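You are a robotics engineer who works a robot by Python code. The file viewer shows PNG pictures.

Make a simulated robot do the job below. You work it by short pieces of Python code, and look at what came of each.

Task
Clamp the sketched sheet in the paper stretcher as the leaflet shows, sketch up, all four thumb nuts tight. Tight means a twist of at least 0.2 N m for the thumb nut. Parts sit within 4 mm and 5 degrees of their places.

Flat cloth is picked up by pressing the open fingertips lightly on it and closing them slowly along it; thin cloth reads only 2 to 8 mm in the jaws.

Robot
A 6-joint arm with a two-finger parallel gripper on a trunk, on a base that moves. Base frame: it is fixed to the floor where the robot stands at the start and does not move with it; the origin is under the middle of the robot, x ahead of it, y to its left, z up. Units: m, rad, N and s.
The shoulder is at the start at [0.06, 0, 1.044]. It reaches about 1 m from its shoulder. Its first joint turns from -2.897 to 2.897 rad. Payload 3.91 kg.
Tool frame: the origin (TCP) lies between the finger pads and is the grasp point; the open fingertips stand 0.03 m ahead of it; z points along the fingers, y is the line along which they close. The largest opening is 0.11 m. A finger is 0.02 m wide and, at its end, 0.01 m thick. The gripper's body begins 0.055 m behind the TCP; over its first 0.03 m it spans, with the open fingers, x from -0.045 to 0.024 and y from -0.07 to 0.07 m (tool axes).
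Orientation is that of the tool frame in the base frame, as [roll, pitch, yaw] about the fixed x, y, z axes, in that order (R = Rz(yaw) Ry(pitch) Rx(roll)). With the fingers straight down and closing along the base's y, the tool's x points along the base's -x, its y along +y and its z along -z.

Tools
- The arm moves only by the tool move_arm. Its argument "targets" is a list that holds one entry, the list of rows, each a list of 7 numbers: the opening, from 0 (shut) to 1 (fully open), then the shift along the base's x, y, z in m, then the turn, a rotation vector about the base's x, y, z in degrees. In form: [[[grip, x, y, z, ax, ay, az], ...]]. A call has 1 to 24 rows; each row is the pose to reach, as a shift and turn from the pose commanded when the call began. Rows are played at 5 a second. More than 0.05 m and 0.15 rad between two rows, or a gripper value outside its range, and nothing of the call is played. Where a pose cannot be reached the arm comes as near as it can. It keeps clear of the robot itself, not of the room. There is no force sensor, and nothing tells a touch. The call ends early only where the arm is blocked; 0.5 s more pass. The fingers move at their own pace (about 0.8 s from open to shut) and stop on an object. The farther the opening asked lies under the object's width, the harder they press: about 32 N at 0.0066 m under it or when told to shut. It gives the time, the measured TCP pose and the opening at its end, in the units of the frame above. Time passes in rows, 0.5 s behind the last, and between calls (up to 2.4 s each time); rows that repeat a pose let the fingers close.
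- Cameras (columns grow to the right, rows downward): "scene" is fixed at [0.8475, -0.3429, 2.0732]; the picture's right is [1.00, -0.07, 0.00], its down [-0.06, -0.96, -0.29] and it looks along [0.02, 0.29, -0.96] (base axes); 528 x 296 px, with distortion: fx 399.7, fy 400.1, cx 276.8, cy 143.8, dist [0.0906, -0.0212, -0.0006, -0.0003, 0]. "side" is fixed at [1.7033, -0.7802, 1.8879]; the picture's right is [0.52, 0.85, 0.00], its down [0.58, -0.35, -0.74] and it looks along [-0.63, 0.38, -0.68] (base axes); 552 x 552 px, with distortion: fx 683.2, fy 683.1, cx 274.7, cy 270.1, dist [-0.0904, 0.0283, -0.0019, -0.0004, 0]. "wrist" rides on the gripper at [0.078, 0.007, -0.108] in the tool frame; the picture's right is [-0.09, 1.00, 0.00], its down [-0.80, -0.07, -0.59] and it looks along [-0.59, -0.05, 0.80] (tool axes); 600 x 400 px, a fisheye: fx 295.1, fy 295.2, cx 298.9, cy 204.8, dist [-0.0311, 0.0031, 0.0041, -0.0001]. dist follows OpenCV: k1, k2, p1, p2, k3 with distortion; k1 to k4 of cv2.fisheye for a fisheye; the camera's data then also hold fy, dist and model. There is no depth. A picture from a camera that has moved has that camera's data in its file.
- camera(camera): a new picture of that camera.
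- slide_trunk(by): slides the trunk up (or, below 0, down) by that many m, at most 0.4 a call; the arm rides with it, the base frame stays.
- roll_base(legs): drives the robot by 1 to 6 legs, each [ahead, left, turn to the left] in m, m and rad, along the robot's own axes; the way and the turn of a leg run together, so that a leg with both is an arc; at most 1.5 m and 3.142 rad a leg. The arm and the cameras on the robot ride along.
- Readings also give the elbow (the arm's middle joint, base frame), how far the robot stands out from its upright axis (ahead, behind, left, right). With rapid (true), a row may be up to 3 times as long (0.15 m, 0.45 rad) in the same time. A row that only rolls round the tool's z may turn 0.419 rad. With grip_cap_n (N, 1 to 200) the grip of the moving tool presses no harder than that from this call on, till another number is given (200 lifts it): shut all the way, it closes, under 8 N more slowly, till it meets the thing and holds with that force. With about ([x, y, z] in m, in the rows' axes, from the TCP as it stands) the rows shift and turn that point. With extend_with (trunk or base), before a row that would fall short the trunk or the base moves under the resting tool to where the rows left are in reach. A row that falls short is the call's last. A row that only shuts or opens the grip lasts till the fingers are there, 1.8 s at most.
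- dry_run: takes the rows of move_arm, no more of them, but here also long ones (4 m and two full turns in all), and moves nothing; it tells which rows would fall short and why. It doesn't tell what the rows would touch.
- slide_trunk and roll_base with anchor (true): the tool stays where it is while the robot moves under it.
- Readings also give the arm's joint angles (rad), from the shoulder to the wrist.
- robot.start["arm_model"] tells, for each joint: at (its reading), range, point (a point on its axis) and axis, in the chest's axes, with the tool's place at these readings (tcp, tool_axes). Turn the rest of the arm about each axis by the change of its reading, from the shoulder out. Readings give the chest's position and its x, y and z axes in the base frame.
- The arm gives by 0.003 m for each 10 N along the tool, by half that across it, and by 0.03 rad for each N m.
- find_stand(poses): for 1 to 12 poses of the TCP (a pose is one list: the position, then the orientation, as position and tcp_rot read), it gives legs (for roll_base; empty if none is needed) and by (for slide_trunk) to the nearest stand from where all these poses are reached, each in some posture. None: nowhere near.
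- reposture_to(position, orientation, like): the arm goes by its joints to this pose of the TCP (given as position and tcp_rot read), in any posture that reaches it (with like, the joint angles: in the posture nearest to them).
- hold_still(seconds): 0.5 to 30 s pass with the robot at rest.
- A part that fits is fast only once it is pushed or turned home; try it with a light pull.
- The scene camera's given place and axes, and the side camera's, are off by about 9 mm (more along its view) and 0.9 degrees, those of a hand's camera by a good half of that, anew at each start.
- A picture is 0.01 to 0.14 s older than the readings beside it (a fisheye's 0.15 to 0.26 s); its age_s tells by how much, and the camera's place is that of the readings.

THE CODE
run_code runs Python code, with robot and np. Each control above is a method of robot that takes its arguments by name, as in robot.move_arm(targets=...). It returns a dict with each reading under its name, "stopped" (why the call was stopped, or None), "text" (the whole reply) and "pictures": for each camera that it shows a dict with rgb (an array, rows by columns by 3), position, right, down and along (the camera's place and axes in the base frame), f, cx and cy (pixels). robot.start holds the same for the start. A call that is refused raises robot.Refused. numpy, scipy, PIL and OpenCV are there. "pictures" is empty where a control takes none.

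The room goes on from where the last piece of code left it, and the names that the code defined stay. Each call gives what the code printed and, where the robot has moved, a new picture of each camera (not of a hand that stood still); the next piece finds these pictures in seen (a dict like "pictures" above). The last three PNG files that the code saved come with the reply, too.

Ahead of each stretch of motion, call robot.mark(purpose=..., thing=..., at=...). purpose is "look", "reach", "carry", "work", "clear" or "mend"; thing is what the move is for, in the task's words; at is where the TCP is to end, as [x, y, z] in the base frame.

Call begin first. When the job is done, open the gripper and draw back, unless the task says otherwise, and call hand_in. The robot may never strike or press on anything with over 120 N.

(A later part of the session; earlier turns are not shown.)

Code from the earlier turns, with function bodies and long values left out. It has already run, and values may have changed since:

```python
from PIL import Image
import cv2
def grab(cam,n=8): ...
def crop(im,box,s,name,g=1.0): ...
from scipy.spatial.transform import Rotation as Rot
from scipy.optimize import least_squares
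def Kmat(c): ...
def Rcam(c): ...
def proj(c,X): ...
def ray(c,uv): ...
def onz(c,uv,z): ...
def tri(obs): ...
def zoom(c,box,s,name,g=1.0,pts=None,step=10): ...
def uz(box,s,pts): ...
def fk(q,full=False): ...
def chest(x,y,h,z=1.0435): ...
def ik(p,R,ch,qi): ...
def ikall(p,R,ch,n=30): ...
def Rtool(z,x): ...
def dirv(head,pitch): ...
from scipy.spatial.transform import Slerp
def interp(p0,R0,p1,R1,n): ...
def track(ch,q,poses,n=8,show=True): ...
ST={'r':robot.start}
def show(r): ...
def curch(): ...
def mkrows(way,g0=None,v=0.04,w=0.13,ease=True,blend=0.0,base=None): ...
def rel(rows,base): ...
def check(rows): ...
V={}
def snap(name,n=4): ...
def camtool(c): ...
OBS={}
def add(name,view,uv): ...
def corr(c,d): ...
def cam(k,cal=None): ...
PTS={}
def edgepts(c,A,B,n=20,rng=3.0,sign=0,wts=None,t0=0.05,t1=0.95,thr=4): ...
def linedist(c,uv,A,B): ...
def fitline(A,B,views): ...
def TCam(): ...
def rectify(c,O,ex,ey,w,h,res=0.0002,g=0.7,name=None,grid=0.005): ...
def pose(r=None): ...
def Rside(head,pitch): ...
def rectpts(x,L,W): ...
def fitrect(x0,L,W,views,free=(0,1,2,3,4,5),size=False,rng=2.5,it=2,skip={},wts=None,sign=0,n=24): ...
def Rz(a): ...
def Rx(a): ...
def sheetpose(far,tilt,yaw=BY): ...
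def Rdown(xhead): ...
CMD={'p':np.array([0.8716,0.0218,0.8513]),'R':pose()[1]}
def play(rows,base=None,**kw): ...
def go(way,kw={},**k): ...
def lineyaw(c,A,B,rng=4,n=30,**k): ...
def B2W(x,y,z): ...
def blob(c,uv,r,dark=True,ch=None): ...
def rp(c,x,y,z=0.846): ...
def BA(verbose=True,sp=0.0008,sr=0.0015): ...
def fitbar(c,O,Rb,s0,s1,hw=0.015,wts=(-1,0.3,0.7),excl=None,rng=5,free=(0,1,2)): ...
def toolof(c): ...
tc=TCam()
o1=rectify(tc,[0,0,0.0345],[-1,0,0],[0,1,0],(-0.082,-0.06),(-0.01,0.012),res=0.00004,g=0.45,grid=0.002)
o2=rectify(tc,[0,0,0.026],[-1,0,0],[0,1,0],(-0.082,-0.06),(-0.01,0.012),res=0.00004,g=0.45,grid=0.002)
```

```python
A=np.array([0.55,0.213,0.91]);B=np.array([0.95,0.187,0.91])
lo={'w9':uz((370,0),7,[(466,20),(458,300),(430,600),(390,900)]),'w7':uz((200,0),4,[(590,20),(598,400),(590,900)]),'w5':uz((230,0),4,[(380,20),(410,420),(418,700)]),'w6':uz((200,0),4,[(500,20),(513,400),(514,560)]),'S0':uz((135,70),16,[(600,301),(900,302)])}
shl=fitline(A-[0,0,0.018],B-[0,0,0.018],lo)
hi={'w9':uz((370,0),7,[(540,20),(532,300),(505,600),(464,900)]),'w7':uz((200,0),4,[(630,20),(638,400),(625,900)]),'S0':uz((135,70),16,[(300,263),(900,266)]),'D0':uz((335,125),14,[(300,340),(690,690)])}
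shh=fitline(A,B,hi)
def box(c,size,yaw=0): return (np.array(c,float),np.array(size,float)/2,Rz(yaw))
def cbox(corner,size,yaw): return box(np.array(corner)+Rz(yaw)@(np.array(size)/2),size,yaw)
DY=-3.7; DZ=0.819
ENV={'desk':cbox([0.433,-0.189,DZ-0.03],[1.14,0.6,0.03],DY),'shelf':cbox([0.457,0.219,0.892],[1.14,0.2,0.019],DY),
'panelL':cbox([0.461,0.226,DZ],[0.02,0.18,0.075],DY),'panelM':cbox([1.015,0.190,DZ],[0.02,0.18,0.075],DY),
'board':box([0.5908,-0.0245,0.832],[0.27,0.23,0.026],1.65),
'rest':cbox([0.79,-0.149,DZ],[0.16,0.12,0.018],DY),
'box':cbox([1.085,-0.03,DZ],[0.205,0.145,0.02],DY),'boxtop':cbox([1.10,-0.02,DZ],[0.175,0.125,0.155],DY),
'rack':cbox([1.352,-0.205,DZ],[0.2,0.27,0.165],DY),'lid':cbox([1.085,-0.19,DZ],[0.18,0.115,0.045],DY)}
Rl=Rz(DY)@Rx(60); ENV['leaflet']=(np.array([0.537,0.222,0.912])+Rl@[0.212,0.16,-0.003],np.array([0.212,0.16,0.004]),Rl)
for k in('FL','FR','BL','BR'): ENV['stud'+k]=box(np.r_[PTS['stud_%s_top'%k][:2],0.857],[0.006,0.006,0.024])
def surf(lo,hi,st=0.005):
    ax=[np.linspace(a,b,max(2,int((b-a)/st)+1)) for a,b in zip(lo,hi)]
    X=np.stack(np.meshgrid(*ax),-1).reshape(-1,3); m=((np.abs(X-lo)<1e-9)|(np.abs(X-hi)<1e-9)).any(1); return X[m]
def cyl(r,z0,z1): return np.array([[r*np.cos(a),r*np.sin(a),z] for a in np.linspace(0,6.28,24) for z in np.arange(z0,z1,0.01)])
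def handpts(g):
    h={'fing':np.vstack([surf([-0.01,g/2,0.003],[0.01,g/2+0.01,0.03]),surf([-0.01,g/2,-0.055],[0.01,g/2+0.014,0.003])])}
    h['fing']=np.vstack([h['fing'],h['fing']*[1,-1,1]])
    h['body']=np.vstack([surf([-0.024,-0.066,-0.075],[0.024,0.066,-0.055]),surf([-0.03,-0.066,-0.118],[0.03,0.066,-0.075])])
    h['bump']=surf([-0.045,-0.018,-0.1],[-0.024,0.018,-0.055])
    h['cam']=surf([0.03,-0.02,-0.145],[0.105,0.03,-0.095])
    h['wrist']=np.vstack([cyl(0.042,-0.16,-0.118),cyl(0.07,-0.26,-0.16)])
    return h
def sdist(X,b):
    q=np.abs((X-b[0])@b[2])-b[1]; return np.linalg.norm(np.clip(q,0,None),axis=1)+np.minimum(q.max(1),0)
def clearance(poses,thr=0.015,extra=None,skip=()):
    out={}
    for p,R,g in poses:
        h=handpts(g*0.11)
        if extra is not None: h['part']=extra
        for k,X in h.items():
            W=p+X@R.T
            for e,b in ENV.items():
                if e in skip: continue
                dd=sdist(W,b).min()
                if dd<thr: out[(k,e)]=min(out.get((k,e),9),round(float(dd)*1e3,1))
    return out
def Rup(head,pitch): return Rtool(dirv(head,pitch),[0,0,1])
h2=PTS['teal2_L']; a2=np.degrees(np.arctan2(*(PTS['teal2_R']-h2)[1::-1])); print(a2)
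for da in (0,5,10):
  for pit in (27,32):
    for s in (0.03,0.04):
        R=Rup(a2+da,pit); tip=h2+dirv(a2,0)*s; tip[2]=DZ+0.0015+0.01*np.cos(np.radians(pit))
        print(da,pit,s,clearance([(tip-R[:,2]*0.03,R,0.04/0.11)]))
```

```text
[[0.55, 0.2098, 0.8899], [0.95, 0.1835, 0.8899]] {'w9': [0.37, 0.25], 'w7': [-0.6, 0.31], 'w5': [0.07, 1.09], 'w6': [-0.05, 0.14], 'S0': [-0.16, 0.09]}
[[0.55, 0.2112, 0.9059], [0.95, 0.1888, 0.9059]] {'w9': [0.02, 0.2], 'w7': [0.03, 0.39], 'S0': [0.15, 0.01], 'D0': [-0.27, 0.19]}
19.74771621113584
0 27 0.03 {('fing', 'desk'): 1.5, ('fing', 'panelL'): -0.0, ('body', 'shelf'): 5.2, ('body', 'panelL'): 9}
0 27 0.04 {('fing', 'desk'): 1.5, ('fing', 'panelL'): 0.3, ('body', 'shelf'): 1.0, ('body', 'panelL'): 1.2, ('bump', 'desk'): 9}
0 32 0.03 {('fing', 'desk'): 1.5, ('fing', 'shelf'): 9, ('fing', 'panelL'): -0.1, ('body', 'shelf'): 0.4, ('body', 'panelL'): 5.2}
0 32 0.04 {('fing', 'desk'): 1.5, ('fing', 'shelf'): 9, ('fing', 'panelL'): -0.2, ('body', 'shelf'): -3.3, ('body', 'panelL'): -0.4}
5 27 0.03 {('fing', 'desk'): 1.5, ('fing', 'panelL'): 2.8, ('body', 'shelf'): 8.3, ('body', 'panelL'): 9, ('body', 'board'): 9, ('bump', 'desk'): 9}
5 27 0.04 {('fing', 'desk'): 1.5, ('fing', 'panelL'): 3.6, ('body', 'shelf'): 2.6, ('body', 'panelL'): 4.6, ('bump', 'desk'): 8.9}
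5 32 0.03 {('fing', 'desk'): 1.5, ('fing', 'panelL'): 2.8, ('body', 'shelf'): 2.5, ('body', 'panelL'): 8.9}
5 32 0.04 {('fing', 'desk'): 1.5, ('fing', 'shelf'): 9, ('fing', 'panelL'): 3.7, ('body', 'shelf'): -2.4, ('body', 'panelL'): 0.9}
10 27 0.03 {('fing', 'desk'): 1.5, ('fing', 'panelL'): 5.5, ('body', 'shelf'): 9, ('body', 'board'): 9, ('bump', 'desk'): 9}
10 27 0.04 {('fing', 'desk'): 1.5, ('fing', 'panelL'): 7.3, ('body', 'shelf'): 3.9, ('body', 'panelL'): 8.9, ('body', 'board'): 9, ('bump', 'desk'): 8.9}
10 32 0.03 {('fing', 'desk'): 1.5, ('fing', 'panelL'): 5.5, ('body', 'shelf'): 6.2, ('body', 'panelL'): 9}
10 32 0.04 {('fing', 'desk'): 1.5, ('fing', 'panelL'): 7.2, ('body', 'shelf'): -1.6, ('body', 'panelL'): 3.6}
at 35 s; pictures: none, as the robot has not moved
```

```python
def clearance(poses,thr=0.015,extra=None,skip=()):
    out={}
    for p,R,g in poses:
        h=handpts(g*0.11)
        if extra is not None: h['part']=extra
        for k,X in h.items():
            W=p+X@R.T
            for e,b in ENV.items():
                if e in skip: continue
                dd=sdist(W,b).min()
                if dd<thr: out[(k,e)]=min(out.get((k,e),999),round(float(dd)*1e3,1))
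    return out
def qat(p,R,like=None):
    q,e=ik(p,R,curch(),ST['r']['joint angles'] if like is None else like); assert e<1e-3,(e,q); return q
def oriway(qa,qb,n):
    ch=curch(); return [ch[1]@fk(qa+(qb-qa)*t)[1] for t in np.linspace(0,1,n+1)[1:]]
def bez(pts,t):
    pts=[np.array(p,float) for p in pts]
    while len(pts)>1: pts=[a+(b-a)*t for a,b in zip(pts,pts[1:])]
    return pts[0]
def swing(pts,Ra,Rb,qb_like,ga,gb,n=30,qa_like=None):
    qa=qat(pts[0],Ra,qa_like); qb=qat(pts[-1],Rb,qb_like); Rs=oriway(qa,qb,n); Rs[-1]=Rb
    return [(bez(pts,(i+1)/n),Rs[i],ga+(gb-ga)*(i+1)/n) for i in range(n)]
def denserows(way,v=0.04,w=0.135,base=None):
    """like mkrows for densely given ways"""
    p,R=base or (CMD['p'],CMD['R']); g=ST['g']
    P=[p];Rs=[R];G=[g];L=[0.]
    for wp in way:
        vv=wp[3] if len(wp)>3 else v
        ang=np.linalg.norm(Rot.from_matrix(wp[1]@Rs[-1].T).as_rotvec())
        L.append(L[-1]+max(np.linalg.norm(wp[0]-P[-1])/vv,ang/w,1e-3)); P.append(np.array(wp[0]));Rs.append(wp[1]);G.append(wp[2])
    L=np.array(L);P=np.array(P);sl=Slerp(L,Rot.from_matrix(Rs)); n=int(np.ceil(L[-1]))
    d=np.r_[0.5,np.ones(n-1),0.5]; s=np.clip(np.cumsum(d)/d.sum()*L[-1],0,L[-1])
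    return [(np.array([np.interp(t,L,P[:,i]) for i in range(3)]),sl(t).as_matrix(),float(np.interp(t,L,G))) for t in s]
R2g=Rup(a2+7,27); tip2=h2+dirv(a2,0)*0.031; tip2[2]=DZ+0.002+0.01*np.cos(np.radians(27)); G2=tip2-R2g[:,2]*0.03
n2=Rz(90)@dirv(a2,0); PRE2=G2-dirv(a2+7,0)*0.02-n2*0.012+[0,0,0.028]
p,R=CMD['p'],CMD['R']
rel0=[(p,R,0.38),(p+[0,0,0.012],R,0.38),(p+[0,0,0.035],R,0.38)]
way=swing([p+[0,0,0.035],p+[0,0,0.10],[0.50,0.02,0.99],PRE2+[-0.03,-0.06,0.06],PRE2],R,R2g,[-0.93,1.41,0,0.83,-1.2,1.18,-1.0],0.38,0.04/0.11)
ST['g']=0.38
rows=denserows(way,base=(p+[0,0,0.035],R))
print(len(rows),clearance(rows,0.03)); check(rel0+rows); print(G2,PRE2)
```

```text
28 {('fing', 'studBL'): 24.2, ('fing', 'shelf'): 16.8, ('fing', 'panelL'): 18.0, ('body', 'studBL'): 24.5}
rows 31 end q [-0.93  1.28  1.1  -1.43  1.04 -0.87] err 0.0000 step 0.09 minJ6 0.70
[0.50330027 0.19339698 0.84352978] [0.48949489 0.17310145 0.87152978]
at 35 s; pictures: none, as the robot has not moved
```

```python
robot.mark(purpose='clear',thing='teal bar',at=[float(x) for x in rows[3][0]])
r=play(rel0+rows[:4])
robot.mark(purpose='reach',thing='second teal bar',at=[float(x) for x in G2])
r=play(rows[4:])
snap('w15'); V['D15']=grab('side',4)
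zoom(V['w15'],(100,0,500,260),3,'a.png',0.7,pts=proj(cam('w15'),[h2,PTS['teal2_R'],[0.481,0.2247,0.819],[0.461,0.226,0.819],[0.457,0.219,0.907]]))
rectify(cam('w15'),[0,0,0.825],[1,0,0],[0,1,0],(0.45,0.73),(0.13,0.30),res=0.00025,g=0.6,name='b.png',grid=0.01);
```

```text
{'stopped': None, 'time': 37.1, 'position': [0.5542, -0.1057, 0.9409], 'tcp_rot': [-3.046, 0.094, -2.647], 'grip_width': 0.0419, 'joint angles': [-0.682, 0.665, 0.0, 1.635, -0.169, 0.876, 1.115], 'robot x, y, heading': [0.3896, -0.6061, 0.81]}
miss cam [-0.42  0.11  1.11 -0.1  -0.07  0.28] reading [0.1 0.6 0.9]
{'stopped': None, 'time': 42.4, 'position': [0.4888, 0.1721, 0.8708], 'tcp_rot': [3.135, -1.096, 0.474], 'grip_width': 0.0411, 'joint angles': [-0.929, 1.279, 0.0, 1.096, -1.421, 1.035, -0.881], 'robot x, y, heading': [0.3896, -0.6061, 0.81]}
miss cam [-2.16  0.1  -0.64 -0.18  0.02  0.1 ] reading [-0.7 -1.  -0.7]
at 42 s; pictures: scene, wrist, side, a.png, b.png
```

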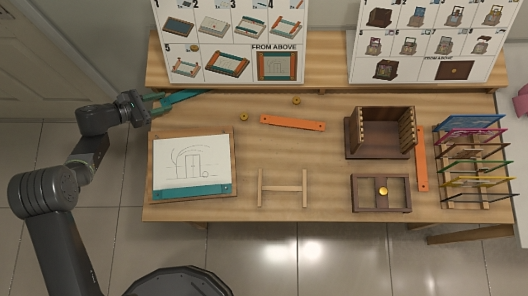

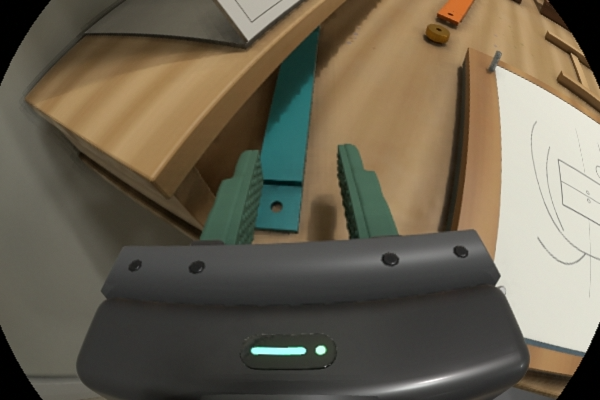

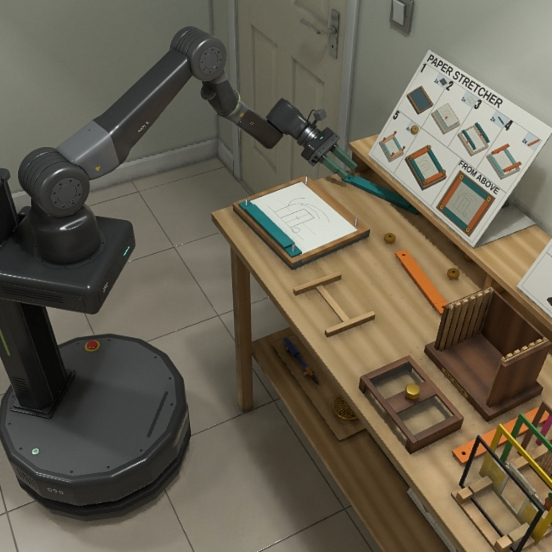

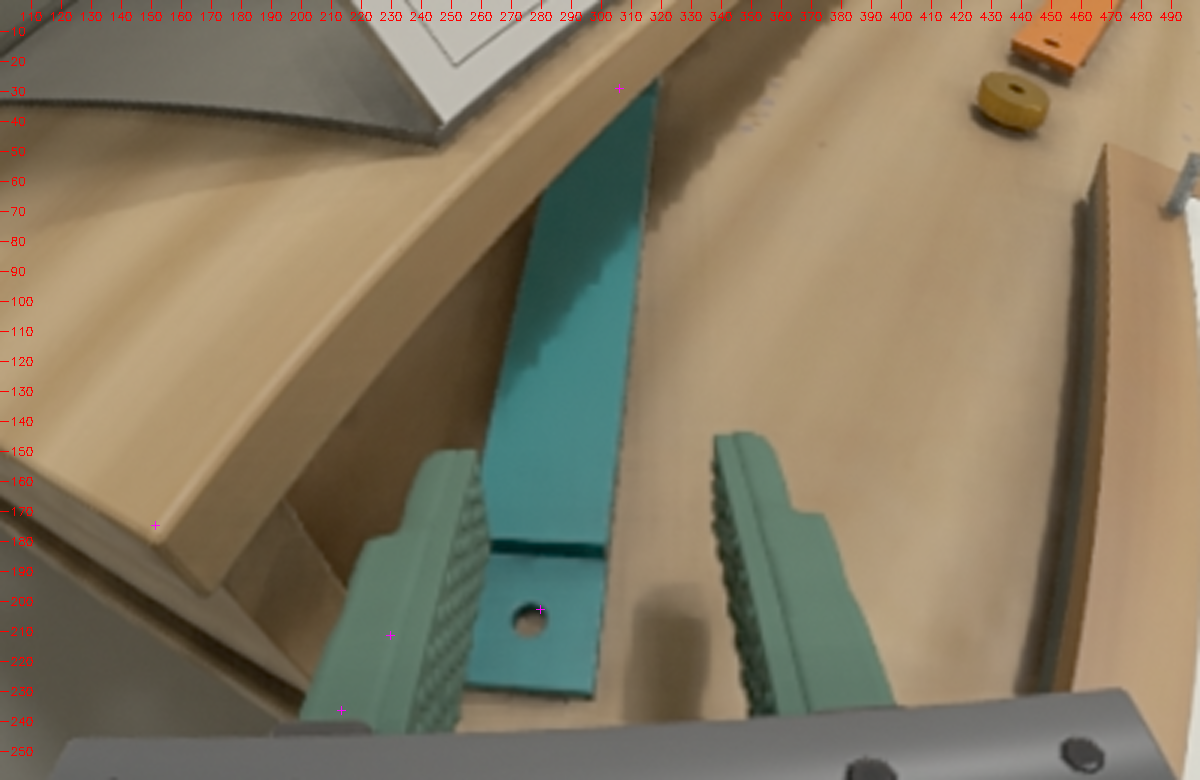

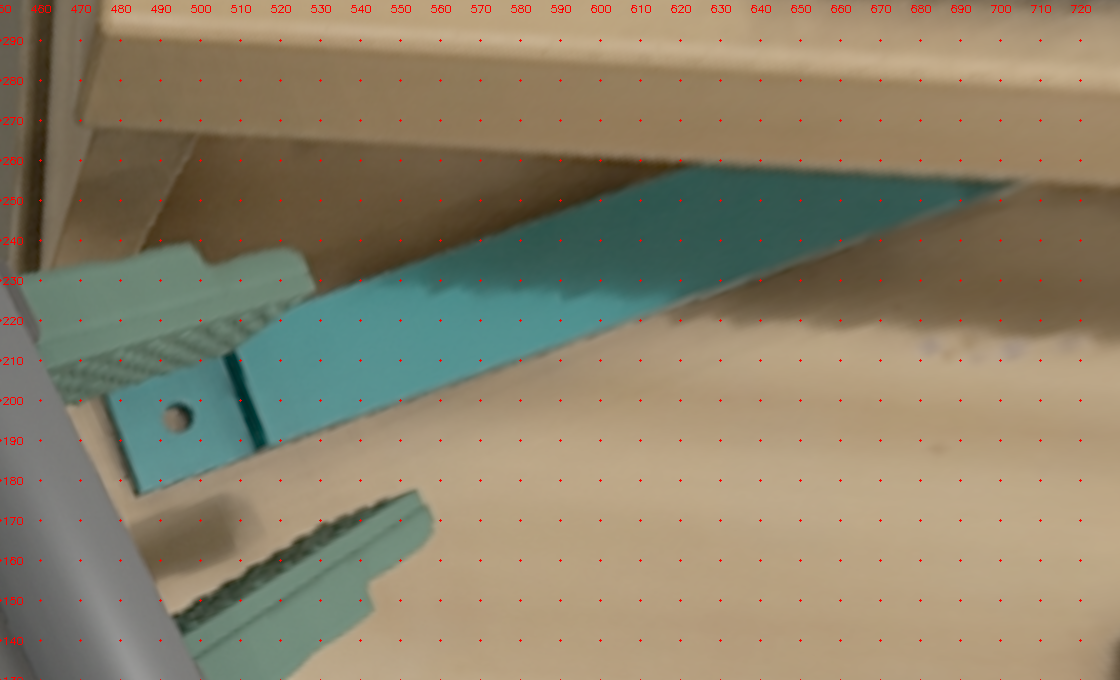

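```python
def camat(p,R,img):
    t=TCam(); c=dict(img); c['position']=p+R@t['position']; c['right'],c['down'],c['along']=Rcam(t)@R.T; return c
def snap(name,n=4):
    c=grab('wrist',n); c['tp'],c['tR']=camtool(c); c['gw']=ST['r']['grip_width']; c['cp'],c['cR']=CMD['p'].copy(),CMD['R'].copy(); V[name]=c; return c
def ccam(name):
    """camera placed by the commanded position and the measured orientation"""
    c=V[name]; return camat(c['cp'],c['tR'],c)
V['w15']['cp']=CMD['p'].copy()
c=ccam('w15'); b=((100,0),3)
H=onz(c,uz(*b,(530,619)),0.825)[0]; print('hole',H)
E1=onz(c,uz(*b,[(606,545),(657,110)]),0.831); print(E1,np.degrees(np.arctan2(*(E1[1]-E1[0])[1::-1])))
print('shelf corner lo',onz(c,uz(*b,(208,596)),0.890),'hi',onz(c,uz(*b,(158,540)),0.907))
for uv in [(289,504),(345,594),(221,582),(310,688)]:
    d=ray(c,uz(*b,uv))[0]; t=(0.2265-c['position'][1])/d[1]; print(uv,c['position']+t*d)
d1,d2=ray(c,uz(*b,[(289,504),(345,594)])); print('dirs',np.degrees(np.arctan2(d1[1],d1[0])),np.degrees(np.arctan2(d2[1],d2[0])),c['position'])
h2c=H.copy(); a2=19.7
R2g=Rup(a2+6,27); tip2=h2c+dirv(a2,0)*0.033-n2*(-0.0005); tip2[2]=DZ+0.002+0.01*np.cos(np.radians(27)); G2=tip2-R2g[:,2]*0.03
way=[(G2+[0,0,0.017]-dirv(a2,0)*0.008,R2g,0.039/0.11,0.012),(G2,R2g,0.039/0.11,0.008)]
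rows=mkrows(way,base=(CMD['p'],CMD['R'])); print(clearance(rows)); print(clearance([(G2,Rup(a2,27),0.029/0.11)]))
```

```text
hole [0.49710229 0.19570189 0.825     ]
[[0.51649073 0.18673742 0.831     ]
 [0.67567981 0.24162361 0.831     ]] 19.023482871649044
shelf corner lo [[0.4578754  0.21859557 0.89      ]] hi [[0.45777333 0.21747948 0.907     ]]
(289, 504) [0.48142769 0.2265     0.8750935 ]
(345, 594) [0.48068857 0.2265     0.84273627]
(221, 582) [0.46322233 0.2265     0.87899059]
(310, 688) [0.46181817 0.2265     0.83544918]
dirs 62.64473511618305 63.029660925122634 [0.43637199 0.1394124  0.99103033]
{('fing', 'panelL'): 2.1, ('fing', 'shelf'): 10.7, ('body', 'shelf'): 6.3, ('fing', 'desk'): 2.0, ('body', 'panelL'): 12.6, ('bump', 'desk'): 11.0}
{('fing', 'desk'): 2.0, ('fing', 'panelL'): 6.6, ('body', 'shelf'): 3.5, ('body', 'panelL'): 8.3, ('bump', 'desk'): 14.2}
at 42 s; pictures: none, as the robot has not moved
```

```python
G2=G2-n2*0.001
way=[(G2+[0,0,0.017]-dirv(a2,0)*0.008-n2*0.001,R2g,0.039/0.11,0.012),(G2,R2g,0.039/0.11,0.008)]
rows=mkrows(way,base=(CMD['p'],CMD['R'])); print(clearance(rows))
rows+=[(G2,R2g,0.039/0.11),(G2,R2g,0),(G2,R2g,0)]
check(rows); r=play(rows)
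snap('w16')
zoom(V['w16'],(100,0,500,260),3,'a.png',0.7)
rectify(ccam('w16'),[0,0,0.825],[1,0,0],[0,1,0],(0.45,0.73),(0.13,0.30),res=0.00025,g=0.6,name='b.png',grid=0.01);
```

```text
{('fing', 'panelL'): 3.6, ('fing', 'shelf'): 12.1, ('body', 'shelf'): 6.6, ('fing', 'desk'): 2.0, ('body', 'panelL'): 12.7, ('bump', 'desk'): 10.8, ('body', 'board'): 14.3}
rows 9 end q [-0.9   1.37  0.97 -1.41  1.04 -0.92] err 0.0000 step 0.05 minJ6 1.04
{'stopped': None, 'time': 44.4, 'position': [0.5042, 0.1958, 0.8428], 'tcp_rot': [3.141, -1.098, 0.446], 'grip_width': 0.0288, 'joint angles': [-0.904, 1.375, 0.0, 0.962, -1.405, 1.04, -0.922], 'robot x, y, heading': [0.3896, -0.606, 0.81]}
miss cam [-0.23  0.99 -1.27 -0.09  0.01 -0.01] reading [-0.1  1.  -0.7]
at 44 s; pictures: scene, wrist, side, a.png, b.png
```

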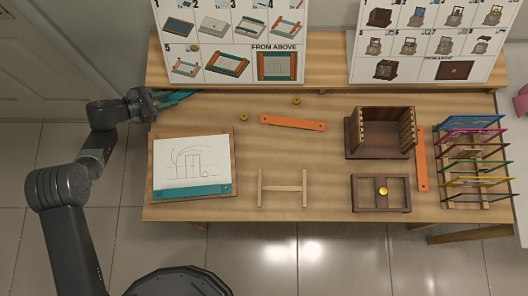

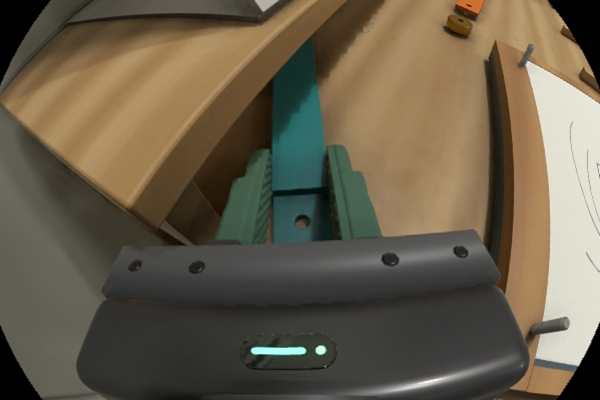

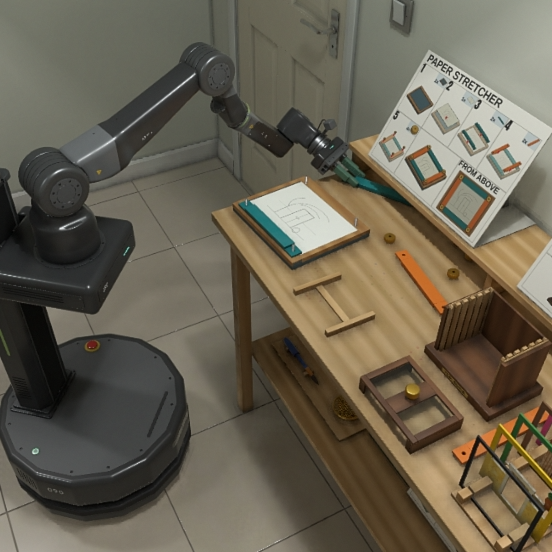

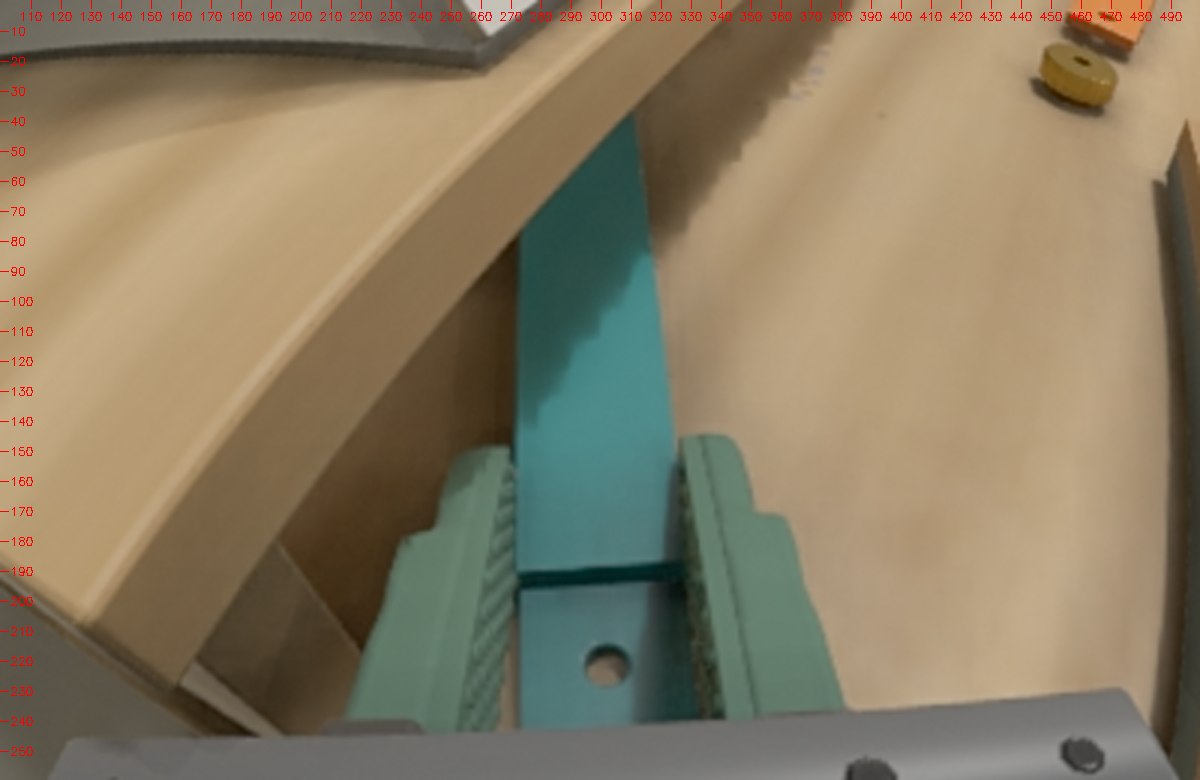

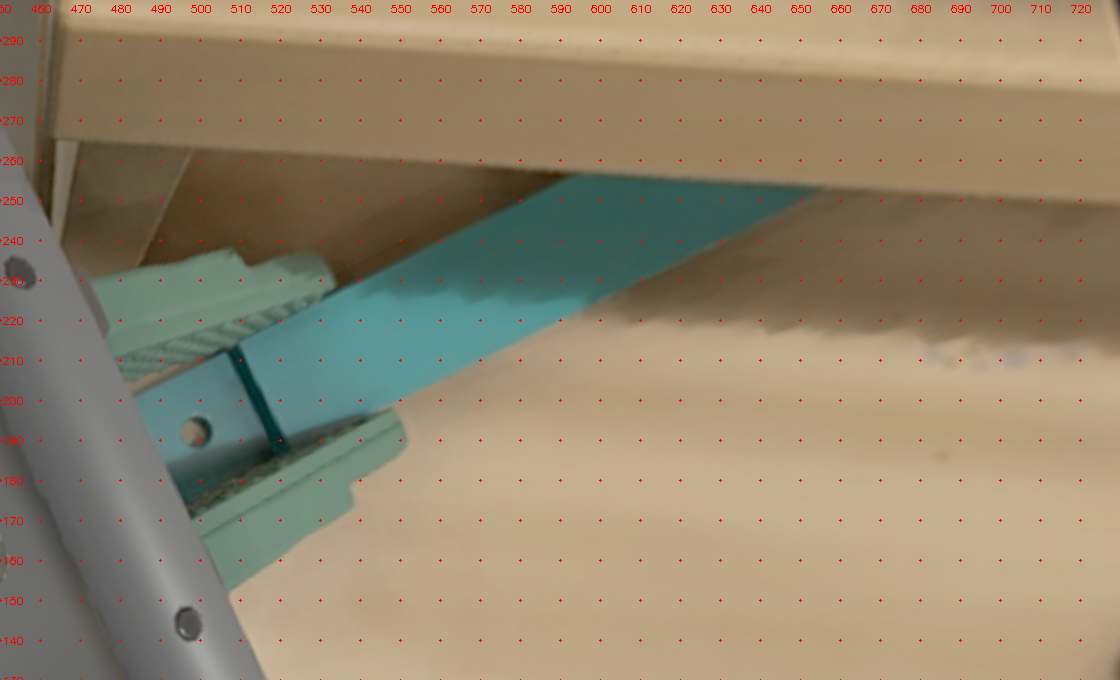

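```python
c=ccam('w16'); H=onz(c,uz(*b,(607,666)),0.825)[0]; print(H)
p,R=CMD['p'],CMD['R']; Rb=Rz(a2+6)
hole_t=R.T@(H-p); Rtb=R.T@Rb
barpts=(surf([-0.015,-0.015,-0.006],[0.225,0.015,0.006])@Rtb.T)+hole_t
def barpose(Hw,yaw,pitch=0):
    Rw=Rz(yaw)@Rot.from_euler('y',-pitch,degrees=True).as_matrix()@Rtb.T; return np.array(Hw)-Rw@hole_t,Rw
SB=np.array([0.4830,0.0650,0.868])
way=[(*barpose(H+[-0.004,-0.005,0.008],25,0.5),0,0.006),(*barpose([0.488,0.165,0.842],14,0.5),0,0.02),(*barpose([0.485,0.135,0.868],5,0.5),0,0.025),(*barpose([0.483,0.105,0.895],1.7,0.3),0,0.025),(*barpose(SB+[0,0.005,0.026],1.7),0,0.02),(*barpose(SB+[0,0,0.018],1.7),0,0.008)]
rows=mkrows(way,base=(p,R),blend=0.7,w=0.07); print(clearance(rows,extra=barpts)); check(rows)
robot.mark(purpose='carry',thing='second teal bar',at=[float(x) for x in barpose([SB[0],SB[1],0.8515],1.7)[0]])
r=play(rows)
snap('w17'); V['D17']=grab('side',4); V['S17']=grab('scene',4)
zoom(V['w17'],(200,0,400,260),4,'a.png',0.7)
zoom(V['D17'],(270,130,400,260),8,'b.png')
```

```text
[0.49893572 0.19199633 0.825     ]
{('fing', 'desk'): 4.2, ('body', 'shelf'): 8.0, ('body', 'panelL'): 14.4, ('body', 'board'): 14.7, ('bump', 'desk'): 13.1, ('part', 'desk'): 2.1, ('part', 'studBL'): 11.0, ('part', 'studBR'): 11.0}
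rows 13 end q [-1.    1.17  1.21 -1.1   1.36 -0.75] err 0.0000 step 0.07 minJ6 1.04
{'stopped': None, 'time': 47.4, 'position': [0.4886, 0.0662, 0.9038], 'tcp_rot': [3.129, -1.099, 0.042], 'grip_width': 0.0288, 'joint angles': [-0.998, 1.178, 0.0, 1.21, -1.096, 1.367, -0.757], 'robot x, y, heading': [0.3896, -0.6061, 0.81]}
miss cam [-0.68  1.01  0.05 -0.32 -0.1  -0.07] reading [-0.4  0.8 -0.7]
at 47 s; pictures: scene, wrist, side, a.png, b.png
```

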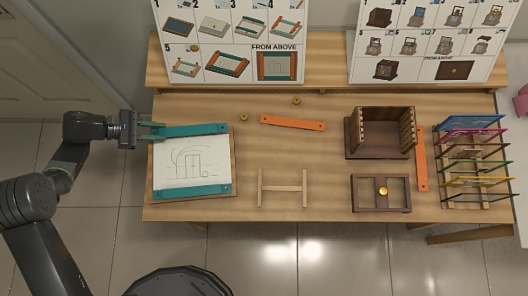

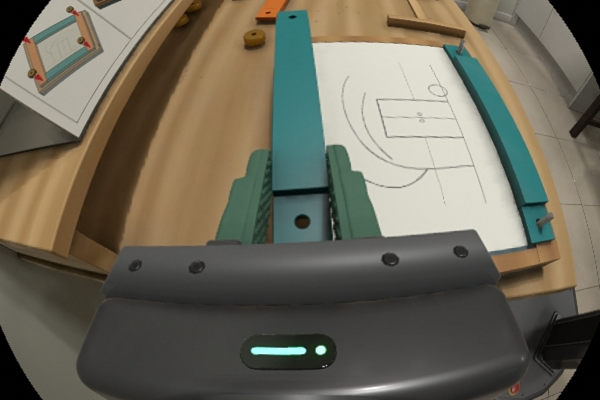

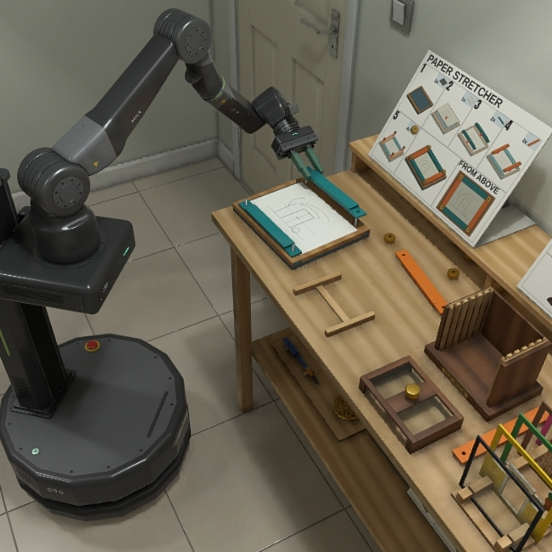

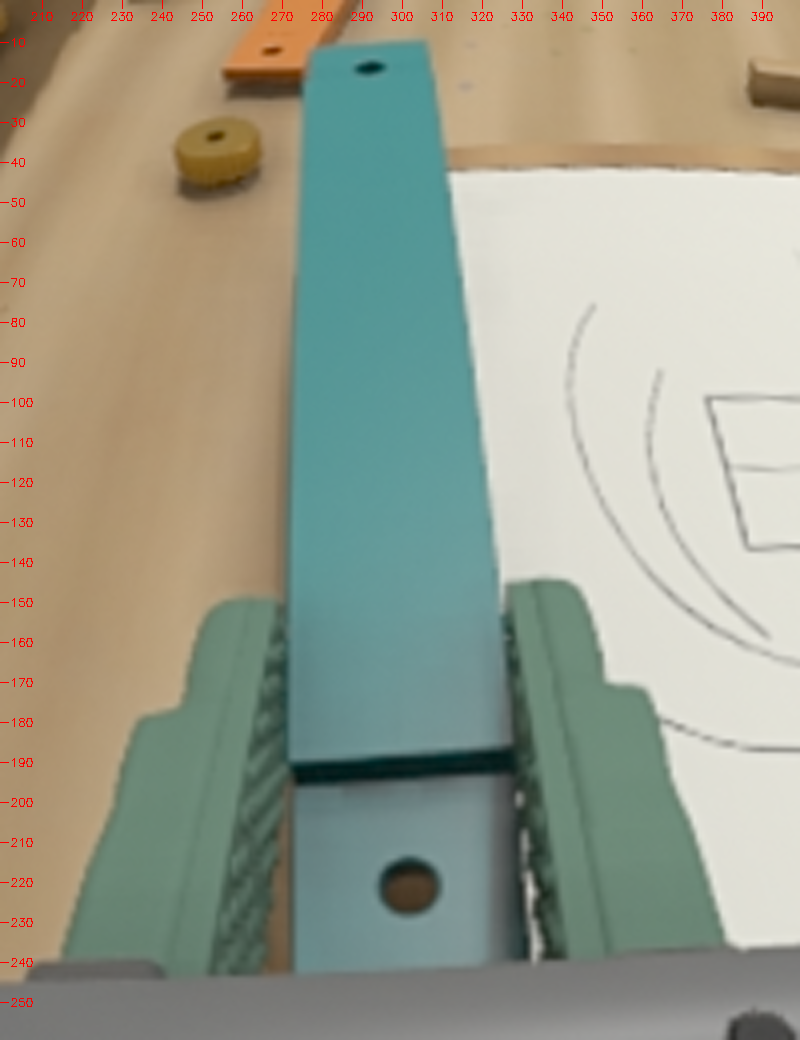

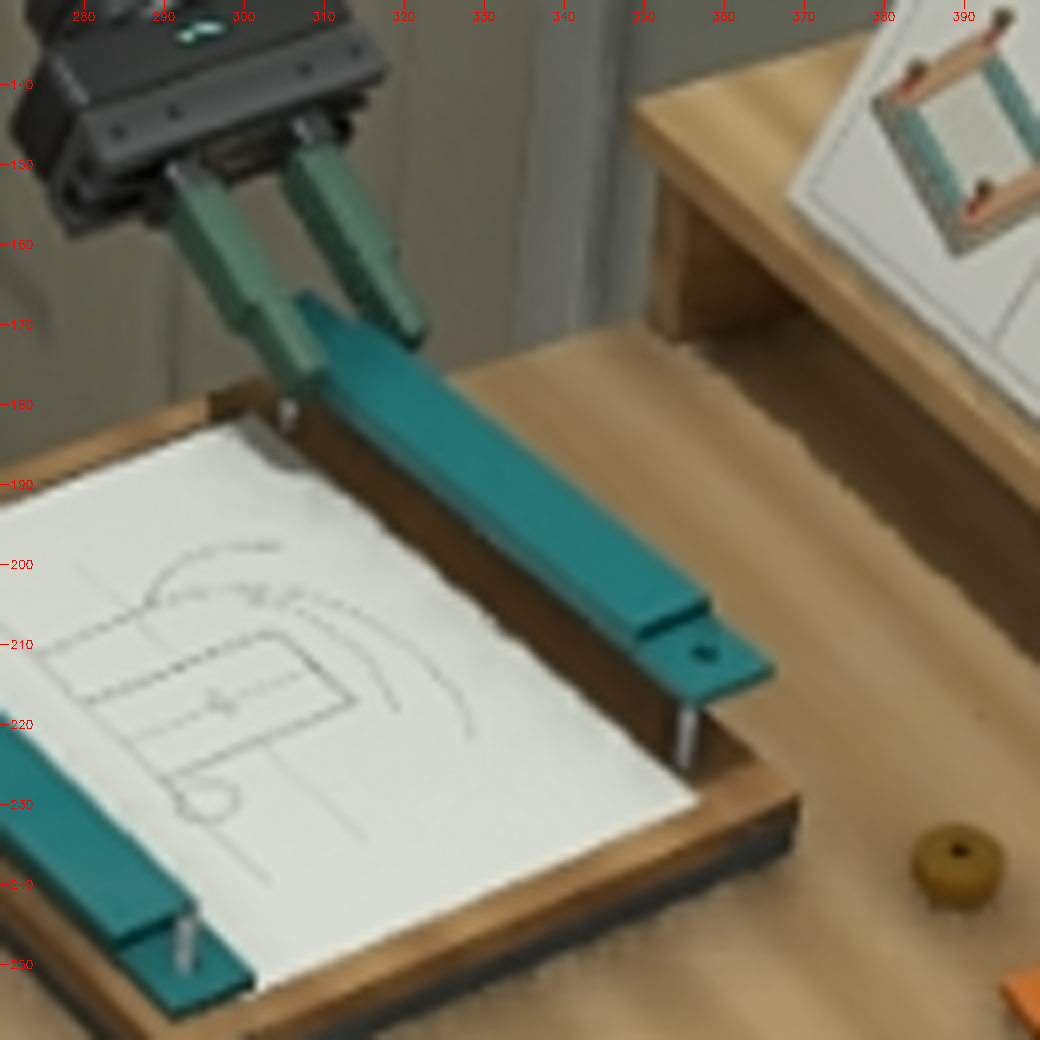

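```python
def patches(view,items,r=8,s=16,g=0.6,name='a.png',c=None):
    c=c or cam(view); ims=[]
    for k,X in items:
        u=proj(c,X)[0] if len(X)==3 else np.array(X,float)
        im=V[view].get('frgb',V[view]['rgb']).astype(np.float32)
        a=np.arange(-r,r,1/s)
        mx,my=np.meshgrid(u[0]+a,u[1]+a)
        o=cv2.remap(im,mx.astype(np.float32),my.astype(np.float32),cv2.INTER_CUBIC); o=np.clip(o,0,255); o=o/max(o.max(),1)
        o=np.ascontiguousarray((255*o**g).astype(np.uint8))
        cv2.drawMarker(o,(r*s,r*s),(255,0,255),cv2.MARKER_CROSS,9,1); cv2.putText(o,k,(3,12),0,0.45,(255,0,0),1); ims.append(o)
        PAT[(view,k)]=(u,r,s,len(ims)-1)
    while len(ims)%4: ims.append(np.zeros_like(ims[0]))
    Image.fromarray(np.vstack([np.hstack(ims[i:i+4]) for i in range(0,len(ims),4)])).save(name)
PAT={}
def pick(view,k,xy):
    u,r,s,i=PAT[(view,k)]; o=np.array([i%4,i//4])*2*r*s
    return u+(np.array(xy,float)-o)/s-r
patches('w17',[(k,PTS[k]) for k in('doorTL','doorTR','doorBL','doorBR','tree','treeB','stud_FL_top','stud_FR_top','nutA','or1_L')]+[('hn',(302,221)),('hf',(292,16.3))],r=8,s=16)
patches('w16',[(k,PTS[k]) for k in('stud_BL_top','stud_BR_top','nutA','or1_L')],r=10,s=13,name='b.png')
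patches('w15',[(k,PTS[k]) for k in('stud_BR_top','nutA','or1_L','doorTL','doorTR','tree','teal2_L')],r=10,s=13,name='c.png')
```

```text
at 47 s; pictures: a.png, b.png, c.png
```

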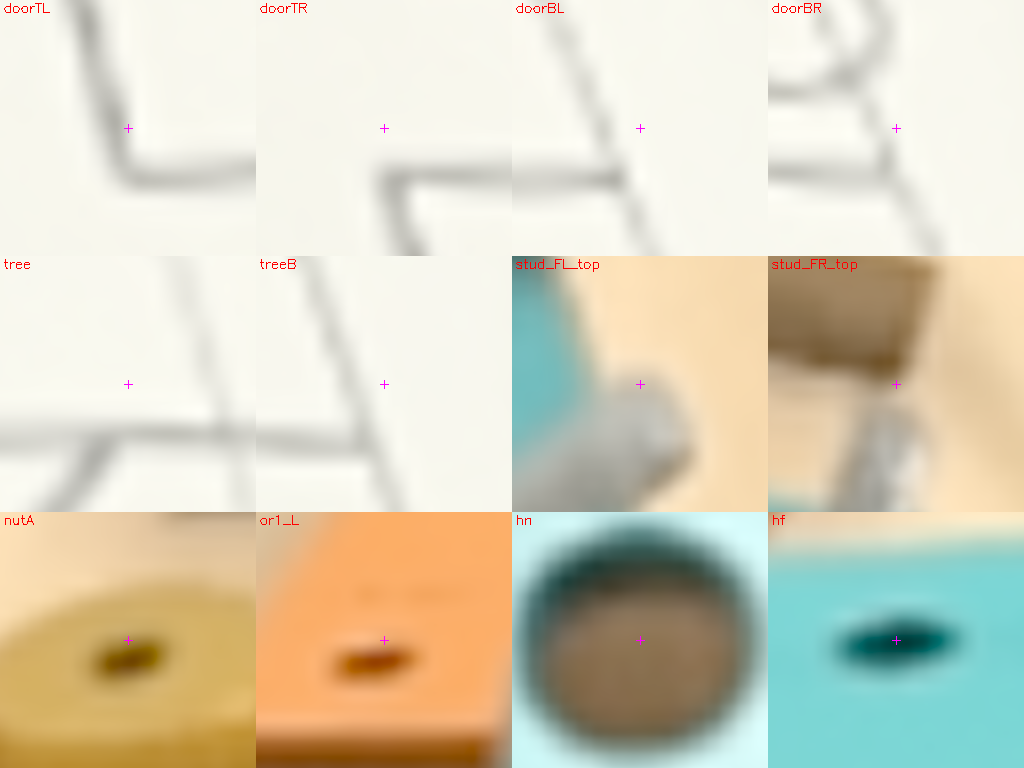

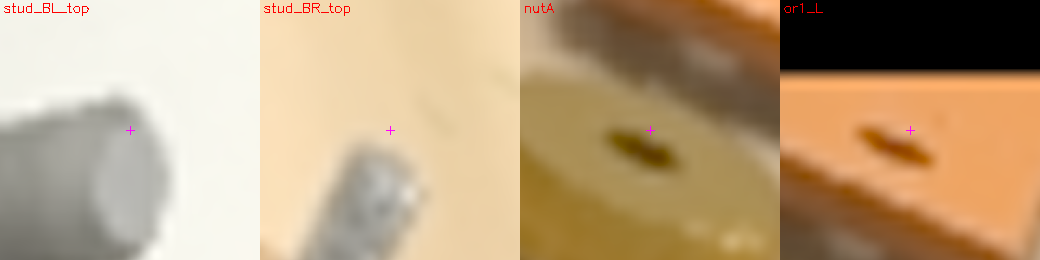

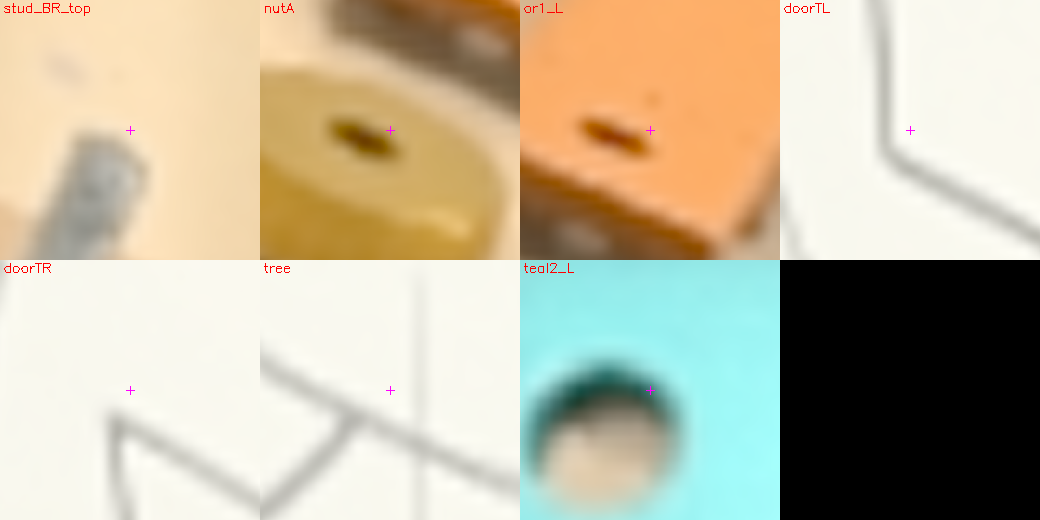

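```python
def addp(view,d):
    for k,xy in d.items(): add(k,view,pick(view,k,xy))
addp('w17',{'doorTL':(129,181),'doorTR':(387,175),'doorBL':(621,180),'doorBR':(892,178),'tree':(112,434),'treeB':(371,447),'stud_FL_top':(660,425),'stud_FR_top':(900,415),'nutA':(129,660),'or1_L':(374,663)})
addp('w16',{'stud_BL_top':(131,185),'stud_BR_top':(390,175),'nutA':(644,151),'or1_L':(895,147)})
addp('w15',{'stud_BR_top':(113,158),'nutA':(364,139),'or1_L':(614,137),'doorTL':(886,154),'doorTR':(115,419),'tree':(358,419),'teal2_L':(605,440)})
add('t2far','w17',pick('w17','hf',(898,642))); add('t2far','D0',blob(V['D17'],uz((270,130),8,(705,653)),2.6)); add('t2far','S0',blob(V['S17'],(221,127.5),2.2))
BA(False)
for k in ['stud_FL_top','stud_FR_top','stud_BL_top','stud_BR_top','t2far','nutA','doorTL','doorBR','teal2_L']: print(k,np.round(PTS[k],4),{v:np.round(proj(cam(v),PTS[k])[0]-u,1).tolist() for v,u in OBS[k].items()})
c=cam('w17'); p,R=toolof(c); hn=pick('w17','hn',(638,640))
zn=(p+R@hole_t)[2]; Hn=onz(c,hn,zn)[0]; print('near',Hn,p+R@hole_t,np.linalg.norm(PTS['t2far']-Hn))
d=ray(c,OBS['t2far']['w17'])[0]; t=least_squares(lambda t:np.linalg.norm(c['position']+t*d-Hn)-0.21,[0.3]).x; Hf=c['position']+t*d; print('far by length',Hf)
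print(p-CMD['p'],Rot.from_matrix(R@CMD['R'].T).as_rotvec(degrees=True))
```

```text
w [-1.1  1.5 -2.5 13.2 -5.4 14.3]
S [-4.  -2.   2.7  4.2  5.6 11.7]
D [-1.8 -5.1 -0.5  0.1 -3.2  4.5]
fw 9.5
w0 [ 1.1  2.1  0.9 -1.5 -0.2  2.9]
w1 [0.  0.8 0.1 1.1 0.3 0.2]
w10 [ 0.3 -0.1 -0.2 -0.3  0.1 -0.5]
w11 [ 0.6 -0.6 -0.6 -0.3 -0.6  0.2]
w12 [ 1.4  0.5 -0.   0.3 -0.5 -0.2]
w15 [ 1.1 -0.4  0.1 -0.3 -1.1 -1.6]
w16 [-0.2 -0.6 -0.3 -0.5 -0.3  0.1]
w17 [ 0.2 -0.7 -0.  -0.4  0.1  1.2]
w2 [-1.2  0.6 -0.3  1.   0.9  0. ]
w3 [-0.5  0.2  0.2  0.7  1.1  0.7]
w8 [-0.3 -0.3 -0.4 -0.7  0.2  0.4]
w9 [-1.2 -1.2 -1.1 -1.  -0.4 -1.7]
[[0.5, 0.4], [0.7, 1.1], [-0.5, -0.0], [-0.7, -0.3], [1.8, -0.1], [-1.1, 0.1], [-0.5, 0.2], [0.1, -0.1]]
stud_FL_top [ 0.4871 -0.1188  0.8686] {'w1': [0.5, 0.1], 'D0': [0.1, -0.4], 'w12': [-0.2, -0.0], 'w17': [-0.4, -0.0]}
stud_FR_top [ 0.6977 -0.1137  0.869 ] {'w2': [0.0, 0.0], 'w1': [0.1, -0.2], 'D0': [0.2, -0.2], 'S0': [0.2, 0.3], 'w17': [-0.0, 0.0]}
stud_BL_top [0.4814 0.0645 0.8682] {'w1': [0.2, -0.0], 'w0': [-0.2, 0.3], 'D0': [0.1, -0.1], 'w12': [-0.0, -0.1], 'w16': [-0.0, 0.0]}
stud_BR_top [0.6909 0.0707 0.8681] {'w2': [-0.9, -0.6], 'w1': [0.3, 0.7], 'D0': [-0.2, 0.2], 'w9': [-0.3, -0.1], 'w8': [0.0, 0.1], 'w16': [0.0, -0.2], 'w15': [-0.1, -0.2]}
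t2far [0.6925 0.0734 0.8883] {'w17': [0.1, 0.1], 'D0': [0.1, -0.1], 'S0': [0.1, -0.2]}
nutA [0.7576 0.1276 0.8341] {'S0': [0.1, 0.1], 'D0': [0.0, 0.0], 'w17': [-0.2, 0.1], 'w16': [0.0, -0.0], 'w15': [0.2, 0.0]}
doorTL [5.702e-01 5.000e-04 8.450e-01] {'w12': [-0.1, 0.1], 'w9': [0.1, -0.1], 'D0': [0.2, -0.3], 'S0': [0.4, 0.2], 'w17': [-0.2, -0.1], 'w15': [0.0, 0.3]}
doorBR [ 0.6161 -0.0695  0.8451] {'w9': [0.0, -0.1], 'D0': [-0.1, 0.4], 'S0': [-0.1, 0.0], 'w17': [0.0, -0.2]}
teal2_L [0.4961 0.195  0.824 ] {'S0': [0.1, 0.4], 'D0': [0.2, 0.3], 'w1': [-0.2, -0.2], 'w0': [-0.1, -0.0], 'w9': [0.5, -0.1], 'w8': [-0.1, -0.2], 'w15': [-0.0, -0.1]}
near [0.48346476 0.06578066 0.88636404] [0.48296924 0.06570066 0.88636404] 0.2091494962503334
far by length [0.69331505 0.07355617 0.88791159]
[-7.19038168e-05  8.10126230e-04  3.74796559e-04] [-0.34065815 -0.12733252 -0.00710304]
at 47 s; pictures: none, as the robot has not moved
```

```python
def nudge(pivot_t,d,yaw=0,rv=None):
    Rn=(Rz(yaw) if rv is None else Rot.from_rotvec(rv,degrees=True).as_matrix())@CMD['R']; return CMD['p']+CMD['R']@pivot_t+np.array(d)-Rn@pivot_t,Rn
r=go([(*nudge(hole_t,[-0.0016,-0.0012,-0.0105],rv=[0.2,0.3,-0.41]),0)],v=0.005)
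snap('w18'); V['D18']=grab('side',4); V['S18']=grab('scene',4)
patches('w18',[(k,PTS[k]) for k in('doorTL','doorTR','doorBL','doorBR','tree','treeB','stud_FL_top','stud_FR_top','nutA','or1_L')]+[('hn',(302,221)),('hf',(292,16.3))],r=8,s=16)
zoom(V['D18'],(335,195,380,240),16,'b.png',pts=proj(cam('D18'),[PTS['stud_BR_top']+[0,0,z] for z in(0,0.008,-0.022)]))
zoom(V['S18'],(205,115,240,145),20,'c.png',pts=proj(cam('S18'),[PTS['stud_BR_top']+[0,0,z] for z in(0,0.008)]))
```

```text
rows 4 end q [-1.    1.19  1.21 -1.09  1.36 -0.73] err 0.0000 step 0.01 minJ6 1.36
{'stopped': None, 'time': 48.4, 'position': [0.487, 0.0654, 0.8943], 'tcp_rot': [-3.139, -1.101, 0.017], 'grip_width': 0.0288, 'joint angles': [-1.002, 1.197, 0.0, 1.203, -1.093, 1.365, -0.737], 'robot x, y, heading': [0.3896, -0.6062, 0.81]}
miss cam [ 0.68  2.26 -0.72 -0.15 -0.26 -0.06] reading [-0.5  1.3  0.3]
at 48 s; pictures: scene, wrist, side, a.png, b.png, c.png
```

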